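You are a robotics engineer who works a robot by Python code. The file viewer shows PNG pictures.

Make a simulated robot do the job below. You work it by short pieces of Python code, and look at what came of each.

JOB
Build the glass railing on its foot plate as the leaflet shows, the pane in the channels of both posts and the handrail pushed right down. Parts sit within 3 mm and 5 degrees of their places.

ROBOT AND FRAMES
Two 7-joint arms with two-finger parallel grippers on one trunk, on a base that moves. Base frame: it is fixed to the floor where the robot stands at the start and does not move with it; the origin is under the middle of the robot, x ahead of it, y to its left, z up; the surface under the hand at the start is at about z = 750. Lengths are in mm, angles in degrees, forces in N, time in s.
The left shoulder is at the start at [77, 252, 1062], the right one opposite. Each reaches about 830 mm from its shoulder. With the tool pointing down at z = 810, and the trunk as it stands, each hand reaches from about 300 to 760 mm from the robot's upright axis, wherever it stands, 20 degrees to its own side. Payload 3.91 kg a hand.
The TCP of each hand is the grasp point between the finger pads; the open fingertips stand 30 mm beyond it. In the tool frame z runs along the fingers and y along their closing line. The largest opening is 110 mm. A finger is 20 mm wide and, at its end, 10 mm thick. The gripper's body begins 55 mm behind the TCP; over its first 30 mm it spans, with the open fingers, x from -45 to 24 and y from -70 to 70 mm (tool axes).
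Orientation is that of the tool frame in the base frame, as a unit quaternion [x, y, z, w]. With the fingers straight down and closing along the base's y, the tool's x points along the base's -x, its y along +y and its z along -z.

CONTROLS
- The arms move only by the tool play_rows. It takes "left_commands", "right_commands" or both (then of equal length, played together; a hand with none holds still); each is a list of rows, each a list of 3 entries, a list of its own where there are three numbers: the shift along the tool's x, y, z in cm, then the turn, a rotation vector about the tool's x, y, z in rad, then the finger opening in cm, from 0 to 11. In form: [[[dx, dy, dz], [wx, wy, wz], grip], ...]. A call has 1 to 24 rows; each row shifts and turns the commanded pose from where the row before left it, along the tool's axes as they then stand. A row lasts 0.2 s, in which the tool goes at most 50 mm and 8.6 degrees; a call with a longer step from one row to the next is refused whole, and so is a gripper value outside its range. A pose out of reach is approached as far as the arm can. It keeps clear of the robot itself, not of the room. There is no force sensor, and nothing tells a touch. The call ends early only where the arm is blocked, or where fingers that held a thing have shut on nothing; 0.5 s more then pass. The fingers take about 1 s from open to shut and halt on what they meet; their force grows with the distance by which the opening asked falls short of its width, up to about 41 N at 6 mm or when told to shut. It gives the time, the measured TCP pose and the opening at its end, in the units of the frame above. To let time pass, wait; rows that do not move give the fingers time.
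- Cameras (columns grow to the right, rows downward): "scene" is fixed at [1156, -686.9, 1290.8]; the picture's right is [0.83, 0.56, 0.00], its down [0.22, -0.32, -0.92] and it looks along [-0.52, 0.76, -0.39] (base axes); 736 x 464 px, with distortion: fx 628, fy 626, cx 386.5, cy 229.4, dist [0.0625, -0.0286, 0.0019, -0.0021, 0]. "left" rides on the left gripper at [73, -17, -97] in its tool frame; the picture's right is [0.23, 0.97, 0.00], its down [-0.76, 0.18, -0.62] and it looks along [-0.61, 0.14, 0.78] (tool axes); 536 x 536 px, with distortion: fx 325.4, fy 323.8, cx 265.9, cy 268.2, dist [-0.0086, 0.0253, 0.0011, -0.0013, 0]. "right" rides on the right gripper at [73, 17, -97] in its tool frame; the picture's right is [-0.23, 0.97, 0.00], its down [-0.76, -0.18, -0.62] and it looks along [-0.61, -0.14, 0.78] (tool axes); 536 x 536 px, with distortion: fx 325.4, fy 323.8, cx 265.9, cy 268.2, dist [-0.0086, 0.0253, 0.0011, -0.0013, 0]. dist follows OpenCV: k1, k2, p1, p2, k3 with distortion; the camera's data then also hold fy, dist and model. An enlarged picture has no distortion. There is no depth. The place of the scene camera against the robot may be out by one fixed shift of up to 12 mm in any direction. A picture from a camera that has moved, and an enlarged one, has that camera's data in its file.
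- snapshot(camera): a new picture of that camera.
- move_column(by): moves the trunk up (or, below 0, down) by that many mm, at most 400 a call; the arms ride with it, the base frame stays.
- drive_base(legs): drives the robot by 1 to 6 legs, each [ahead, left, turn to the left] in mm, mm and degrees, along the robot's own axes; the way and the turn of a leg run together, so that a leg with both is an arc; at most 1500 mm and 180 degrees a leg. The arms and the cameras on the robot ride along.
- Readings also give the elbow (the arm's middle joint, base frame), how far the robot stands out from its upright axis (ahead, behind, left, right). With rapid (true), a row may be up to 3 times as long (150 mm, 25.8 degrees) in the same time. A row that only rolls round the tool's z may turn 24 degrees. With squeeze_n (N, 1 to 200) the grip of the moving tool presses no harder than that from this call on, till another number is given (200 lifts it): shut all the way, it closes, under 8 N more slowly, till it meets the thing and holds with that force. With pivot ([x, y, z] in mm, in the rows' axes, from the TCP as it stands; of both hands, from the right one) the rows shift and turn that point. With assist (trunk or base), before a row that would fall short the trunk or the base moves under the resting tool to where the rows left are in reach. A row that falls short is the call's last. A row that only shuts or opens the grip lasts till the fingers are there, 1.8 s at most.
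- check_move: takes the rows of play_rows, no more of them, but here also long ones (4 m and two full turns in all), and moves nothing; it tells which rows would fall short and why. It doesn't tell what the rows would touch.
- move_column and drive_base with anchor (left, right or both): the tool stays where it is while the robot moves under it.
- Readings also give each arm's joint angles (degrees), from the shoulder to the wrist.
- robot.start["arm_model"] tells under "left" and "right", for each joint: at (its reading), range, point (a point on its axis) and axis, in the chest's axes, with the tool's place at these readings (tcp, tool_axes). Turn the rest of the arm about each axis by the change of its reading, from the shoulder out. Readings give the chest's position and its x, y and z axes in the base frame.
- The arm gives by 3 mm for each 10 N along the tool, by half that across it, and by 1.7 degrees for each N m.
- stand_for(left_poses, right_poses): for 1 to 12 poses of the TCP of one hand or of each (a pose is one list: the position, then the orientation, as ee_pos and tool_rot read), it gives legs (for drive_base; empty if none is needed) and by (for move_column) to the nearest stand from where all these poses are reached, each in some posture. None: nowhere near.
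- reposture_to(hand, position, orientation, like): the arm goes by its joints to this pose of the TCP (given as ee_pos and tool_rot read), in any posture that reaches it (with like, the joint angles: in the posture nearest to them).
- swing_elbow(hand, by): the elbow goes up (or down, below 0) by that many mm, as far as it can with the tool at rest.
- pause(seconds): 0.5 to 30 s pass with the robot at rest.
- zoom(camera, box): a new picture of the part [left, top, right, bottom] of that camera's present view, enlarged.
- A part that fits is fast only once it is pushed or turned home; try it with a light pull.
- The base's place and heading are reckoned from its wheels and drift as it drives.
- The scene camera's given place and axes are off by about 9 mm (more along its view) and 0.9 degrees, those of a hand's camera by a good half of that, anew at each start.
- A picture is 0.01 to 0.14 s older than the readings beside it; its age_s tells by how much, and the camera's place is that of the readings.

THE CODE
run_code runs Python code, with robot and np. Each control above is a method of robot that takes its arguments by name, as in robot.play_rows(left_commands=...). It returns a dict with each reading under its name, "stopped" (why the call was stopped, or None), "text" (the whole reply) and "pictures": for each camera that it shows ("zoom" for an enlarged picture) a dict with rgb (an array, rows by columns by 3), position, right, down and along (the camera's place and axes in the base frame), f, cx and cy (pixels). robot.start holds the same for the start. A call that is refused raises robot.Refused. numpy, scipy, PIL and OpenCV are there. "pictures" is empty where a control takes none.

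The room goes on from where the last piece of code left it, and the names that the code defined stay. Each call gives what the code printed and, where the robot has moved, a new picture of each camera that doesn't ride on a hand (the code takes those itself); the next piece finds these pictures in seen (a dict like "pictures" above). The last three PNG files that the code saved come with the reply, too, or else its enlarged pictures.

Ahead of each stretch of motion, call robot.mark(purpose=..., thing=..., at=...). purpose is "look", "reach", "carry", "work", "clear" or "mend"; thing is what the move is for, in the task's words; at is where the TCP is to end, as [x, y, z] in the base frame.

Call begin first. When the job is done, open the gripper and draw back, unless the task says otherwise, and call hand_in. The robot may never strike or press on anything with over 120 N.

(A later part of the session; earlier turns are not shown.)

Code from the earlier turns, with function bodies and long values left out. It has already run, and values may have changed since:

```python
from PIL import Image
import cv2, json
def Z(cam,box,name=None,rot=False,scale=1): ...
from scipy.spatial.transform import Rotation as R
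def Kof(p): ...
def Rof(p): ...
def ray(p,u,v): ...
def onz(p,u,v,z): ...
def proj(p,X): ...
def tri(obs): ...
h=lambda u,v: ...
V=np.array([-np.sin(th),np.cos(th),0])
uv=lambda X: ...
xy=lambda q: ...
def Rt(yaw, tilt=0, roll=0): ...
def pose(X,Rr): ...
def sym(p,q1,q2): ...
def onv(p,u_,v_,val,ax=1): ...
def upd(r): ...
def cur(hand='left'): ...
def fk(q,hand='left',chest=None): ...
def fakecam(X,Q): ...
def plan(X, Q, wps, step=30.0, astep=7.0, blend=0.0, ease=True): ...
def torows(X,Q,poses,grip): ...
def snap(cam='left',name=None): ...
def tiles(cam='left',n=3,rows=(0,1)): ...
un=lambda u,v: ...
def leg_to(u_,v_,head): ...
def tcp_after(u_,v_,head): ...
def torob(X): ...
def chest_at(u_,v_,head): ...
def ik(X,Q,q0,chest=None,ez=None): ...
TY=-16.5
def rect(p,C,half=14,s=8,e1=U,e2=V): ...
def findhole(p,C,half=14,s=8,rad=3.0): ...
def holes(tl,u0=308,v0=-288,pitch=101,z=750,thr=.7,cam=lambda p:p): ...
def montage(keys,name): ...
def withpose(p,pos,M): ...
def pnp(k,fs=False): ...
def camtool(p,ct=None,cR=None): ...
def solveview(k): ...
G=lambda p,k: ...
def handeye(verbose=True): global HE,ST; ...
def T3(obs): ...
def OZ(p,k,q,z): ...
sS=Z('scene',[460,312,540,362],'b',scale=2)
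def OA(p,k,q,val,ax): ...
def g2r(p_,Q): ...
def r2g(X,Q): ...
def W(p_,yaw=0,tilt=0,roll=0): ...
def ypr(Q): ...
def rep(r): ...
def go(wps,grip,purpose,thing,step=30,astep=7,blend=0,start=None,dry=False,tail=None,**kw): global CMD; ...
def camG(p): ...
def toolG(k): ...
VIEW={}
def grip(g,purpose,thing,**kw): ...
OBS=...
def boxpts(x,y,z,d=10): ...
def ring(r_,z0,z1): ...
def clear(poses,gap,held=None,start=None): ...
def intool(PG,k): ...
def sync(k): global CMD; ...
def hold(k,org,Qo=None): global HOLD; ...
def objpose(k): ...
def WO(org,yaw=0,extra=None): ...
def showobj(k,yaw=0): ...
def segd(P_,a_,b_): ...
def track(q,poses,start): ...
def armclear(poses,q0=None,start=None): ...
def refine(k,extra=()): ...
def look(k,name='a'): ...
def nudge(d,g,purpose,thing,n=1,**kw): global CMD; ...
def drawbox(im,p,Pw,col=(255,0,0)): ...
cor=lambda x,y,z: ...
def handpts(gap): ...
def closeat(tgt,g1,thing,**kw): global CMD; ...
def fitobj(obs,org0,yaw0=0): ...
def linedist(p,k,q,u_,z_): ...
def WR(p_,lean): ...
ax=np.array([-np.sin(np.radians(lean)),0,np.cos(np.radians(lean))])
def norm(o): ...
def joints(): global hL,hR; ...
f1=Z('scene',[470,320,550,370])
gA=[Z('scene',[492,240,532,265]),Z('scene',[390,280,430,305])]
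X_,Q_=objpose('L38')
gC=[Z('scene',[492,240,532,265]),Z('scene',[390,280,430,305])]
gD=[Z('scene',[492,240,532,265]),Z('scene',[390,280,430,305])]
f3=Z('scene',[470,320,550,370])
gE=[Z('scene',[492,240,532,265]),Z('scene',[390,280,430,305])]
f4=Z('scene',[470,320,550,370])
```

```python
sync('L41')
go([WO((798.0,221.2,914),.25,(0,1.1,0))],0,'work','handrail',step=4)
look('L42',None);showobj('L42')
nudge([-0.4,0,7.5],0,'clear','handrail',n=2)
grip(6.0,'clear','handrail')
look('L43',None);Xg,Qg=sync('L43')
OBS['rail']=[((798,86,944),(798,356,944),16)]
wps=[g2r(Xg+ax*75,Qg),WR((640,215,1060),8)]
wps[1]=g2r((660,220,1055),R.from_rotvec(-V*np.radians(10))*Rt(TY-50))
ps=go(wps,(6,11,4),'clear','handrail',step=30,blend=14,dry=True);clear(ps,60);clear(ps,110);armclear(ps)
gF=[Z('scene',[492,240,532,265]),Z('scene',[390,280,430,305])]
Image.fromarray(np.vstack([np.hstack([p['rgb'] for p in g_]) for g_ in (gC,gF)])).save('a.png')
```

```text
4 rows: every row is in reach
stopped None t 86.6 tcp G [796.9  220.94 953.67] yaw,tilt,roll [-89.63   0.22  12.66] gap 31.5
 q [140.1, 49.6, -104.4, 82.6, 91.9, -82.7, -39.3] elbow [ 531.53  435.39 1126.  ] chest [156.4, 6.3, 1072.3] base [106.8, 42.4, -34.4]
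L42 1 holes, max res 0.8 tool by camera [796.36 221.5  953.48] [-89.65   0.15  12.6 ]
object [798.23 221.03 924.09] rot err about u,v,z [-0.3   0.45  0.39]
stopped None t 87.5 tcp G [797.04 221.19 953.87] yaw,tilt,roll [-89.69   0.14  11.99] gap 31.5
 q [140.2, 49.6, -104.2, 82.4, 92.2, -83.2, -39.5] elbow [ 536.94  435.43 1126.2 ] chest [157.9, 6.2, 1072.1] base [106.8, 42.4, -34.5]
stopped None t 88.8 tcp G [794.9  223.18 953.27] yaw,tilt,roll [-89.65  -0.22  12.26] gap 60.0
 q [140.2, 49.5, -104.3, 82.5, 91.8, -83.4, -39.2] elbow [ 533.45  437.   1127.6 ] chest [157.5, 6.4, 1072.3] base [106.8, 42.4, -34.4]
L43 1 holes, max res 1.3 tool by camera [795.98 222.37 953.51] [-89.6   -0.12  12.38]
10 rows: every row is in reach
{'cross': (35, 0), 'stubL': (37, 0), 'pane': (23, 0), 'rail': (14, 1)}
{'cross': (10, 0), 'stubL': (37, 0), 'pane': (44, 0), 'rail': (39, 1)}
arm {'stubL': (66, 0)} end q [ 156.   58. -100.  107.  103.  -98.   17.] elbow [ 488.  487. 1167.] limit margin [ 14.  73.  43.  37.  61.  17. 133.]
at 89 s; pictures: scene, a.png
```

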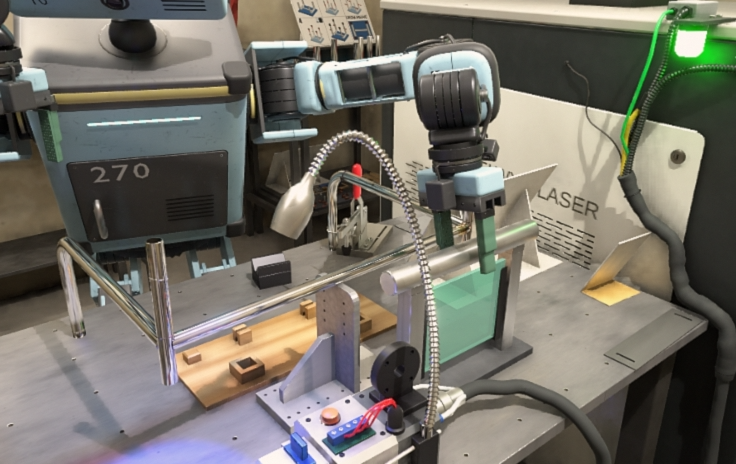

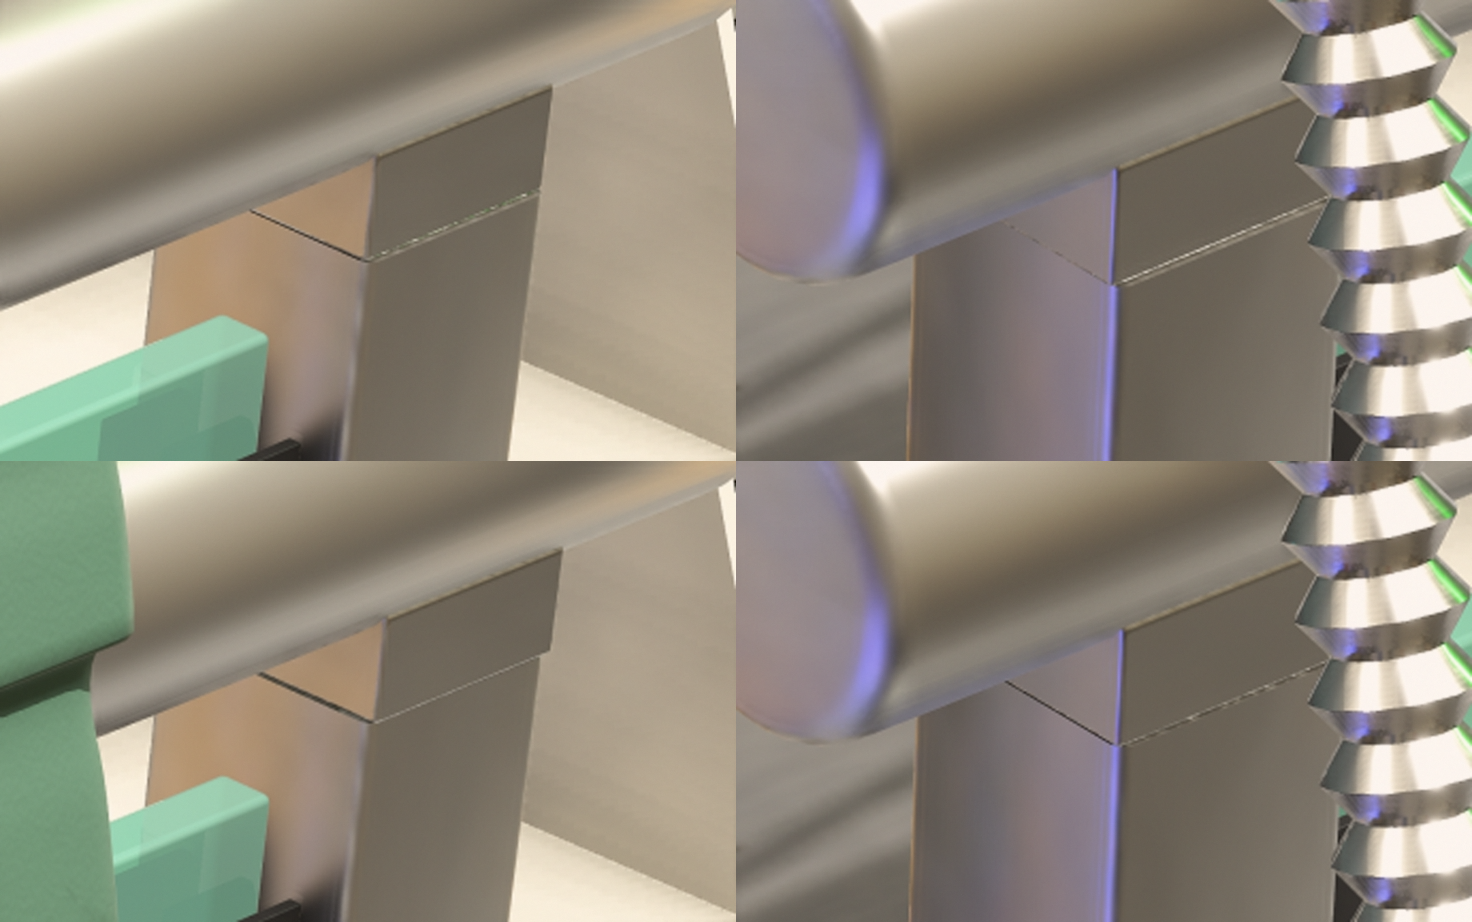

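```python
wps=[g2r(Xg+ax*75,Qg),W((650,215,1045),-30,10)]
ps=go(wps,(6,11,8),'clear','handrail',step=30,astep=7.8,blend=12,dry=True);clear(ps,110);armclear(ps)
go(wps,(6,11,8),'clear','handrail',step=30,astep=7.8,blend=12)
look('L44',None)
pp=proj(G(VIEW['L44'],'L44'),[xy(q) for q in [(798,86,960),(798,356,960),(760,90,750),(760,352,750)]]);print(pp)
cx_,cy_=(pp.min(0)+pp.max(0))/2;hw=(pp.max(0)-pp.min(0)).max()/2+12
fin=Z('left',[max(0,cx_-hw),max(0,cy_-hw),min(536,cx_+hw),min(536,cy_+hw)],'a',rot=True,scale=2)
ov=Z('scene',[365,205,565,390],'b',scale=2)
rc=Z('scene',[400,340,470,390],'c',scale=2)
```

```text
12 rows: every row is in reach
{'cross': (10, 0), 'stubL': (37, 0), 'pane': (45, 0), 'rail': (39, 1)}
arm {'stubL': (66, 0)} end q [ 155.   61. -100.  110.  105.  -94.   37.] elbow [ 482.  498. 1159.] limit margin [ 15.  73.  43.  34.  59.  21. 133.]
12 rows: every row is in reach
stopped None t 91.7 tcp G [ 651.47  214.55 1041.77] yaw,tilt,roll [-30.47   9.85  -0.26] gap 109.9
 q [152.2, 61.0, -97.5, 109.5, 104.2, -94.8, 36.8] elbow [ 485.99  495.85 1151.9 ] chest [157.8, 5.6, 1073.5] base [106.8, 42.4, -34.4]
L44 5 holes, max res 3.8 tool by camera [ 650.94  214.69 1041.87] [-30.41   9.99  -0.15]
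[[187.85 326.38]
 [509.31 280.21]
 [208.92 172.43]
 [424.71 114.04]]
at 92 s; pictures: scene, a.png, b.png, c.png
```

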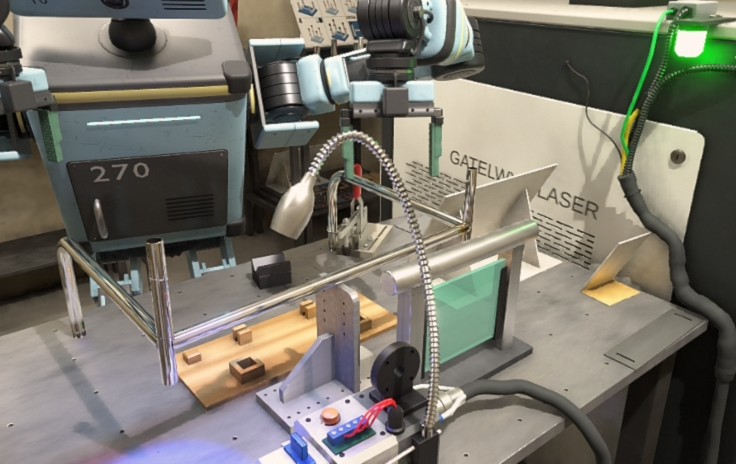

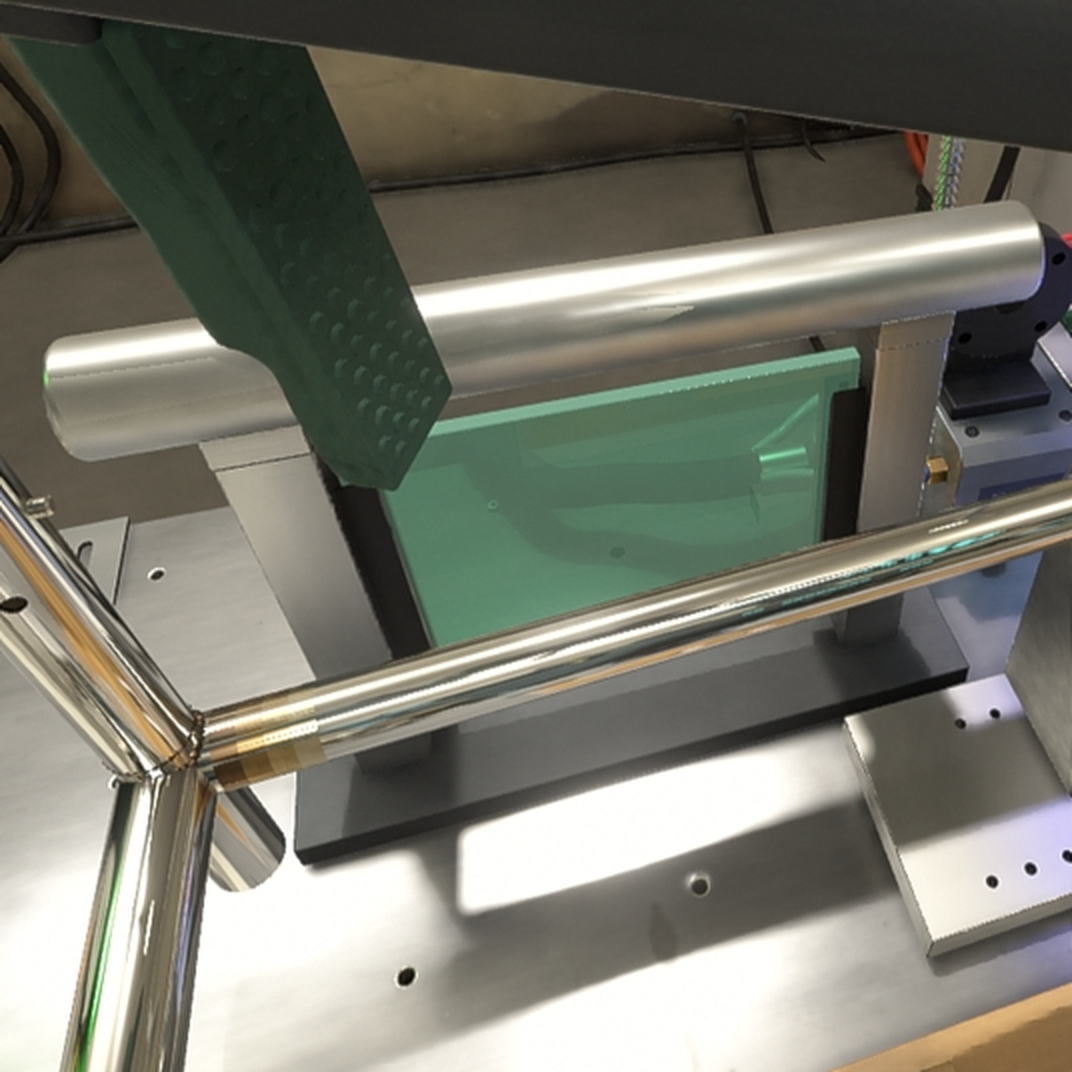

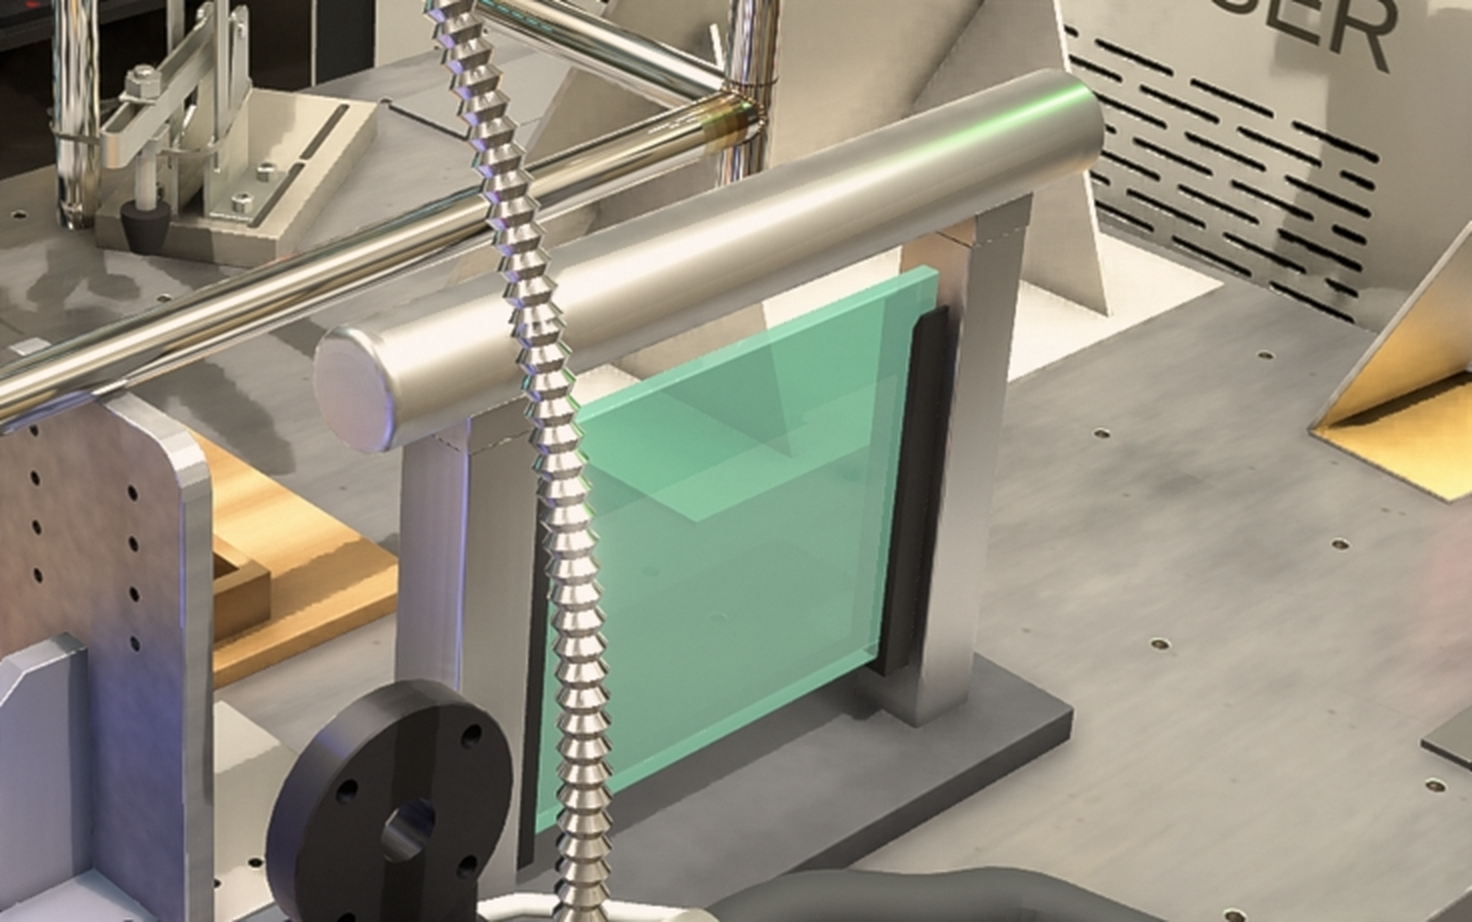

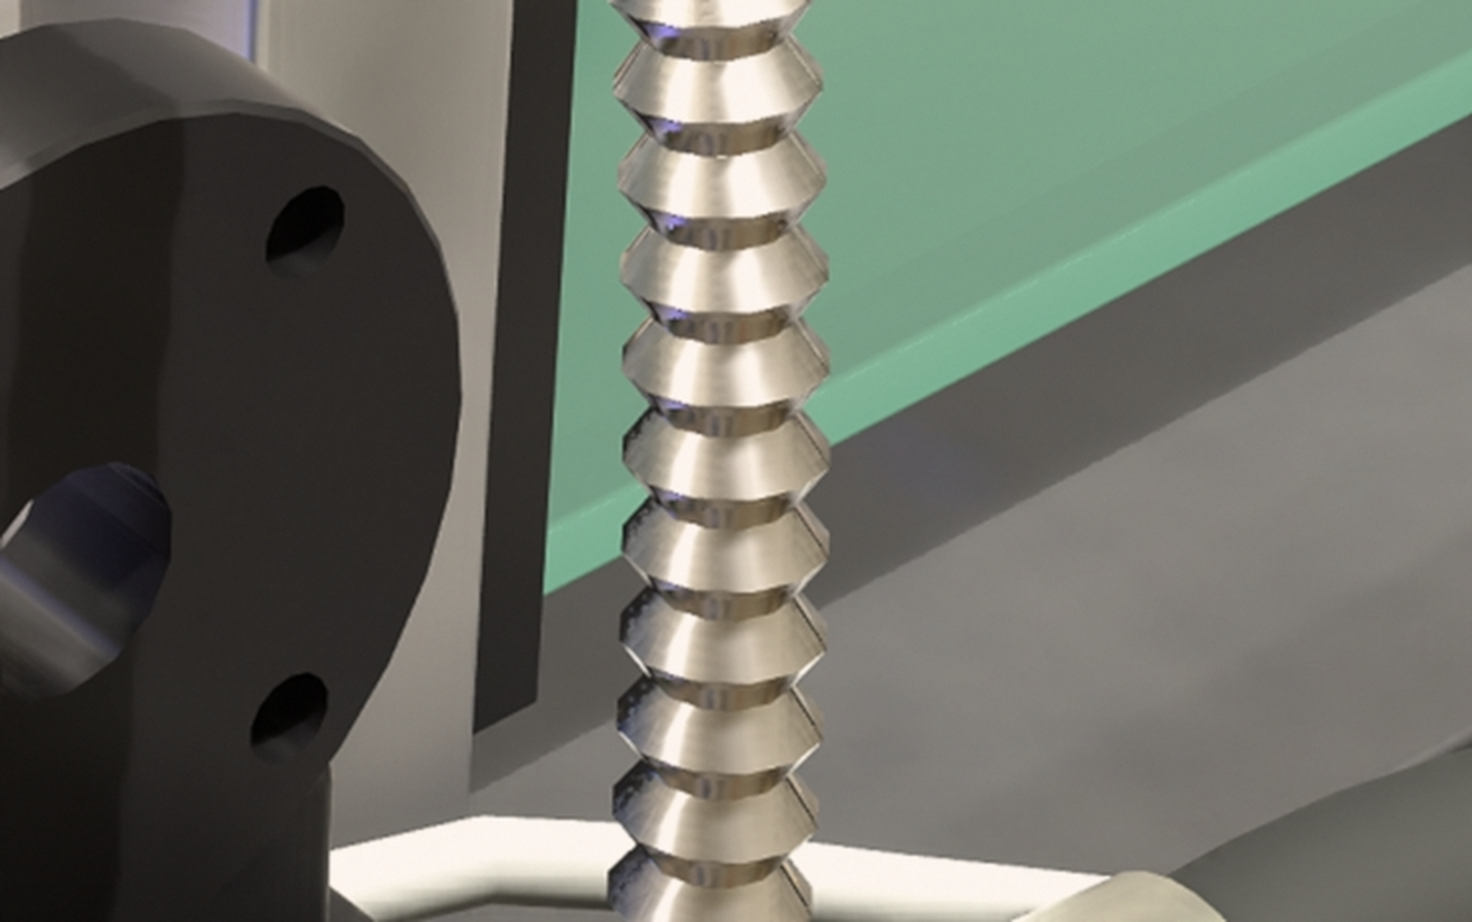

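```python
def edgefit(p,q0,q1,w=5):
    g=cv2.GaussianBlur(p['rgb'].astype(float).mean(2),(0,0),.8);q0=h(*q0);q1=h(*q1);P_=[]
    for y in range(int(q0[1])+4,int(q1[1])-4):
        x=int(round(q0[0]+(q1[0]-q0[0])*(y-q0[1])/(q1[1]-q0[1])));d=np.abs(np.gradient(g[y]))[x-w:x+w+1];d=np.clip(d-.4*d.max(),0,None)
        P_.append((y,x-w+(d@np.arange(2*w+1))/d.sum()))
    P_=np.array(P_);k=np.polyfit(P_[:,0],P_[:,1],1);return [(np.polyval(k,y),y) for y in (P_[0,0],P_[-1,0])]
def leanof(p,q0,q1,v_):
    A,B=[onv(G(p,'S'),*q,v_) for q in edgefit(p,q0,q1)];return round(float(np.degrees(np.arctan2(A[0]-B[0],A[2]-B[2]))),2)
print('bare spigot edges, lean deg',leanof(sS,(615,197),(590,420),306.2),leanof(sS,(806,305),(761,696),306.2),leanof(sS,(970,222),(947,415),326.3))
print('post edges now',leanof(ov,(1022,260),(975,650),328.7))
# plate corners, triangulated
def crop(P_,r_=22):
    q=proj(G(VIEW['L44'],'L44'),xy(P_))[0];return Z('left',[q[0]-r_,q[1]-r_,q[0]+r_,q[1]+r_])
c1=crop((794,351,762),40);c2=crop((786,126,923),24);c3=crop((786,316,923),24)
Image.fromarray(c1['rgb']).resize((1072,1072),Image.LANCZOS).save('a.png')
Image.fromarray(np.hstack([c2['rgb'],c3['rgb']])).save('b.png')
f5=Z('scene',[470,320,550,370],'c',scale=2)
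print('collar corners',onv(G(gF[0],'S'),375,722-461,922.6,2),onv(G(gF[1],'S'),1119-736,745-461,922.9,2))
```

```text
bare spigot edges, lean deg 1.13 1.01 1.09
post edges now 0.75
collar corners [808.83 304.34 922.6 ] [809.83 113.92 922.9 ]
at 92 s; pictures: a.png, b.png, c.png
```

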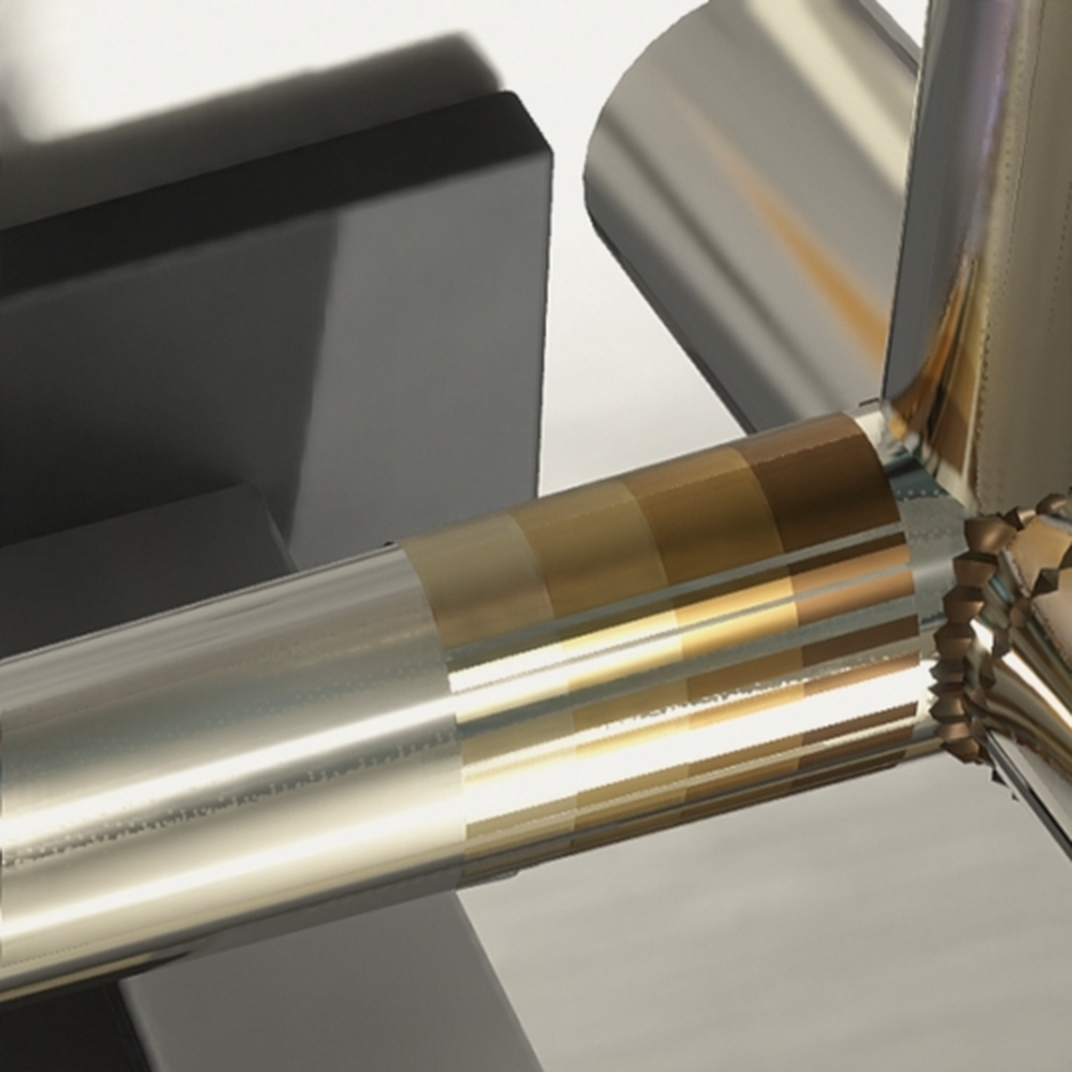

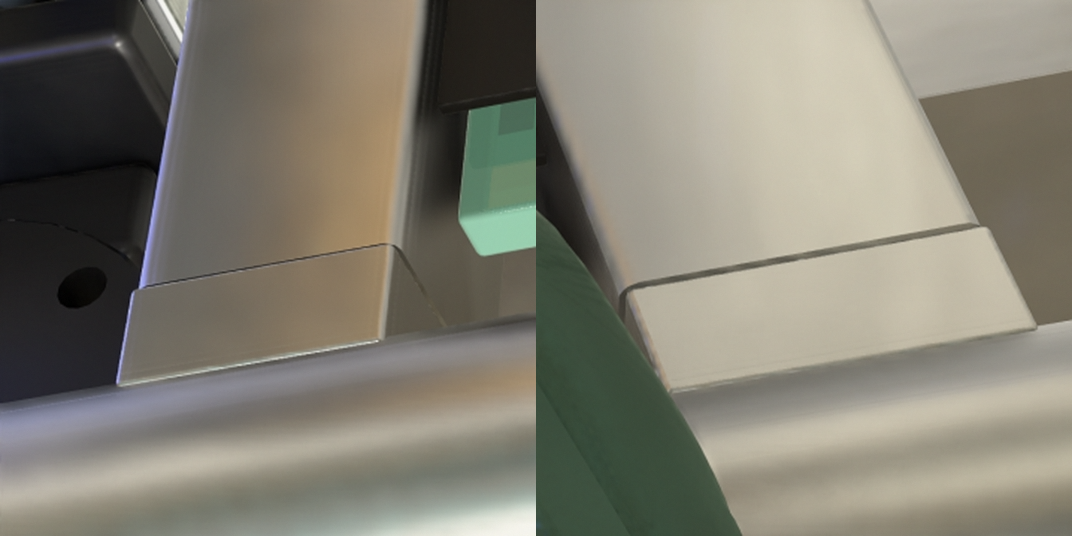

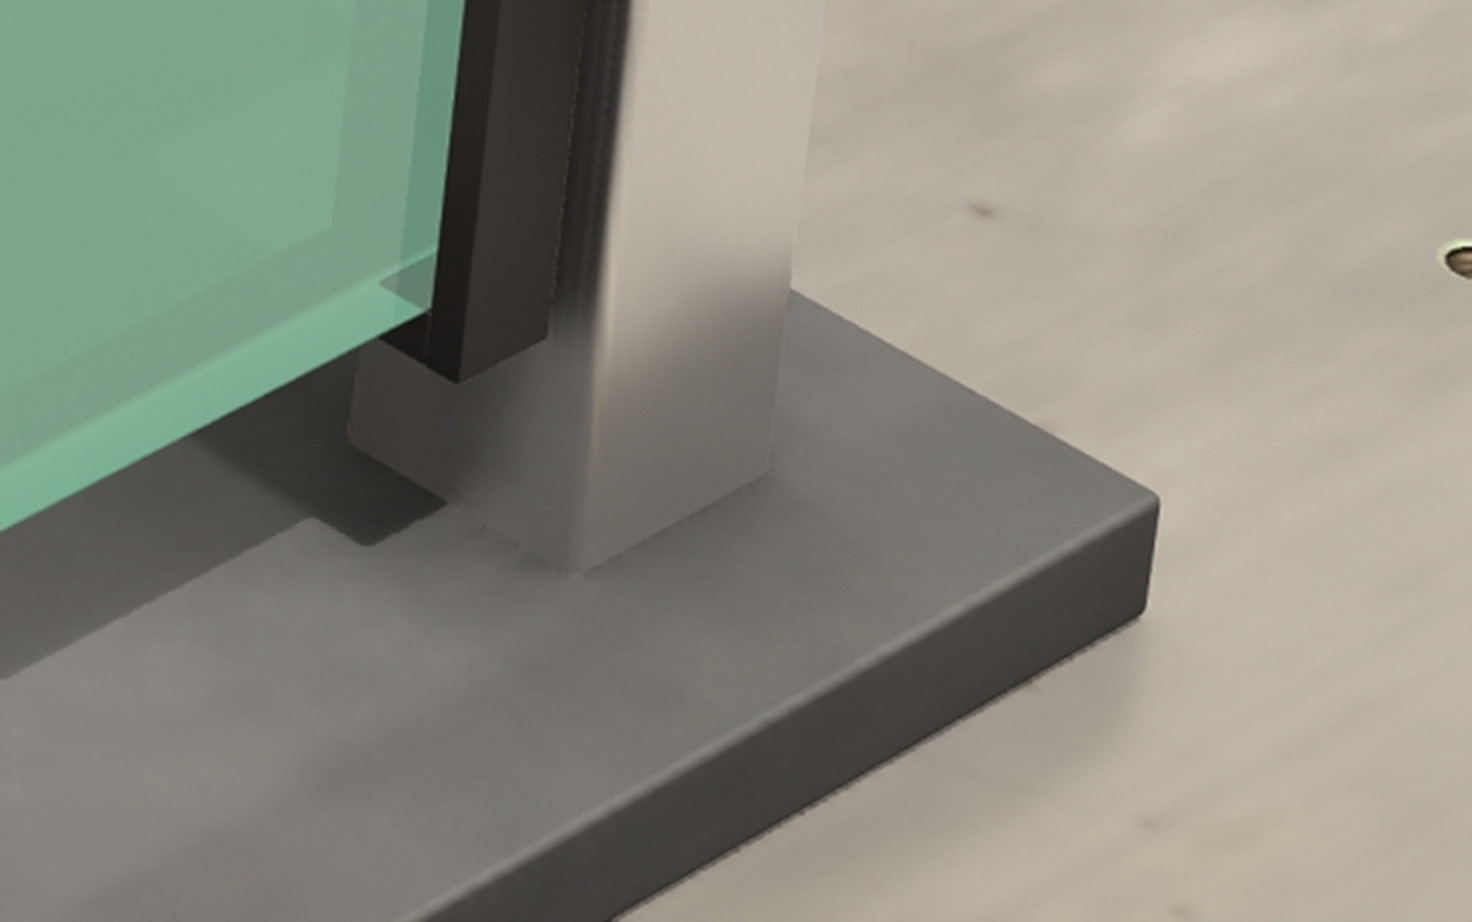

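Request:
hand_in()

```text
Handed in.
```

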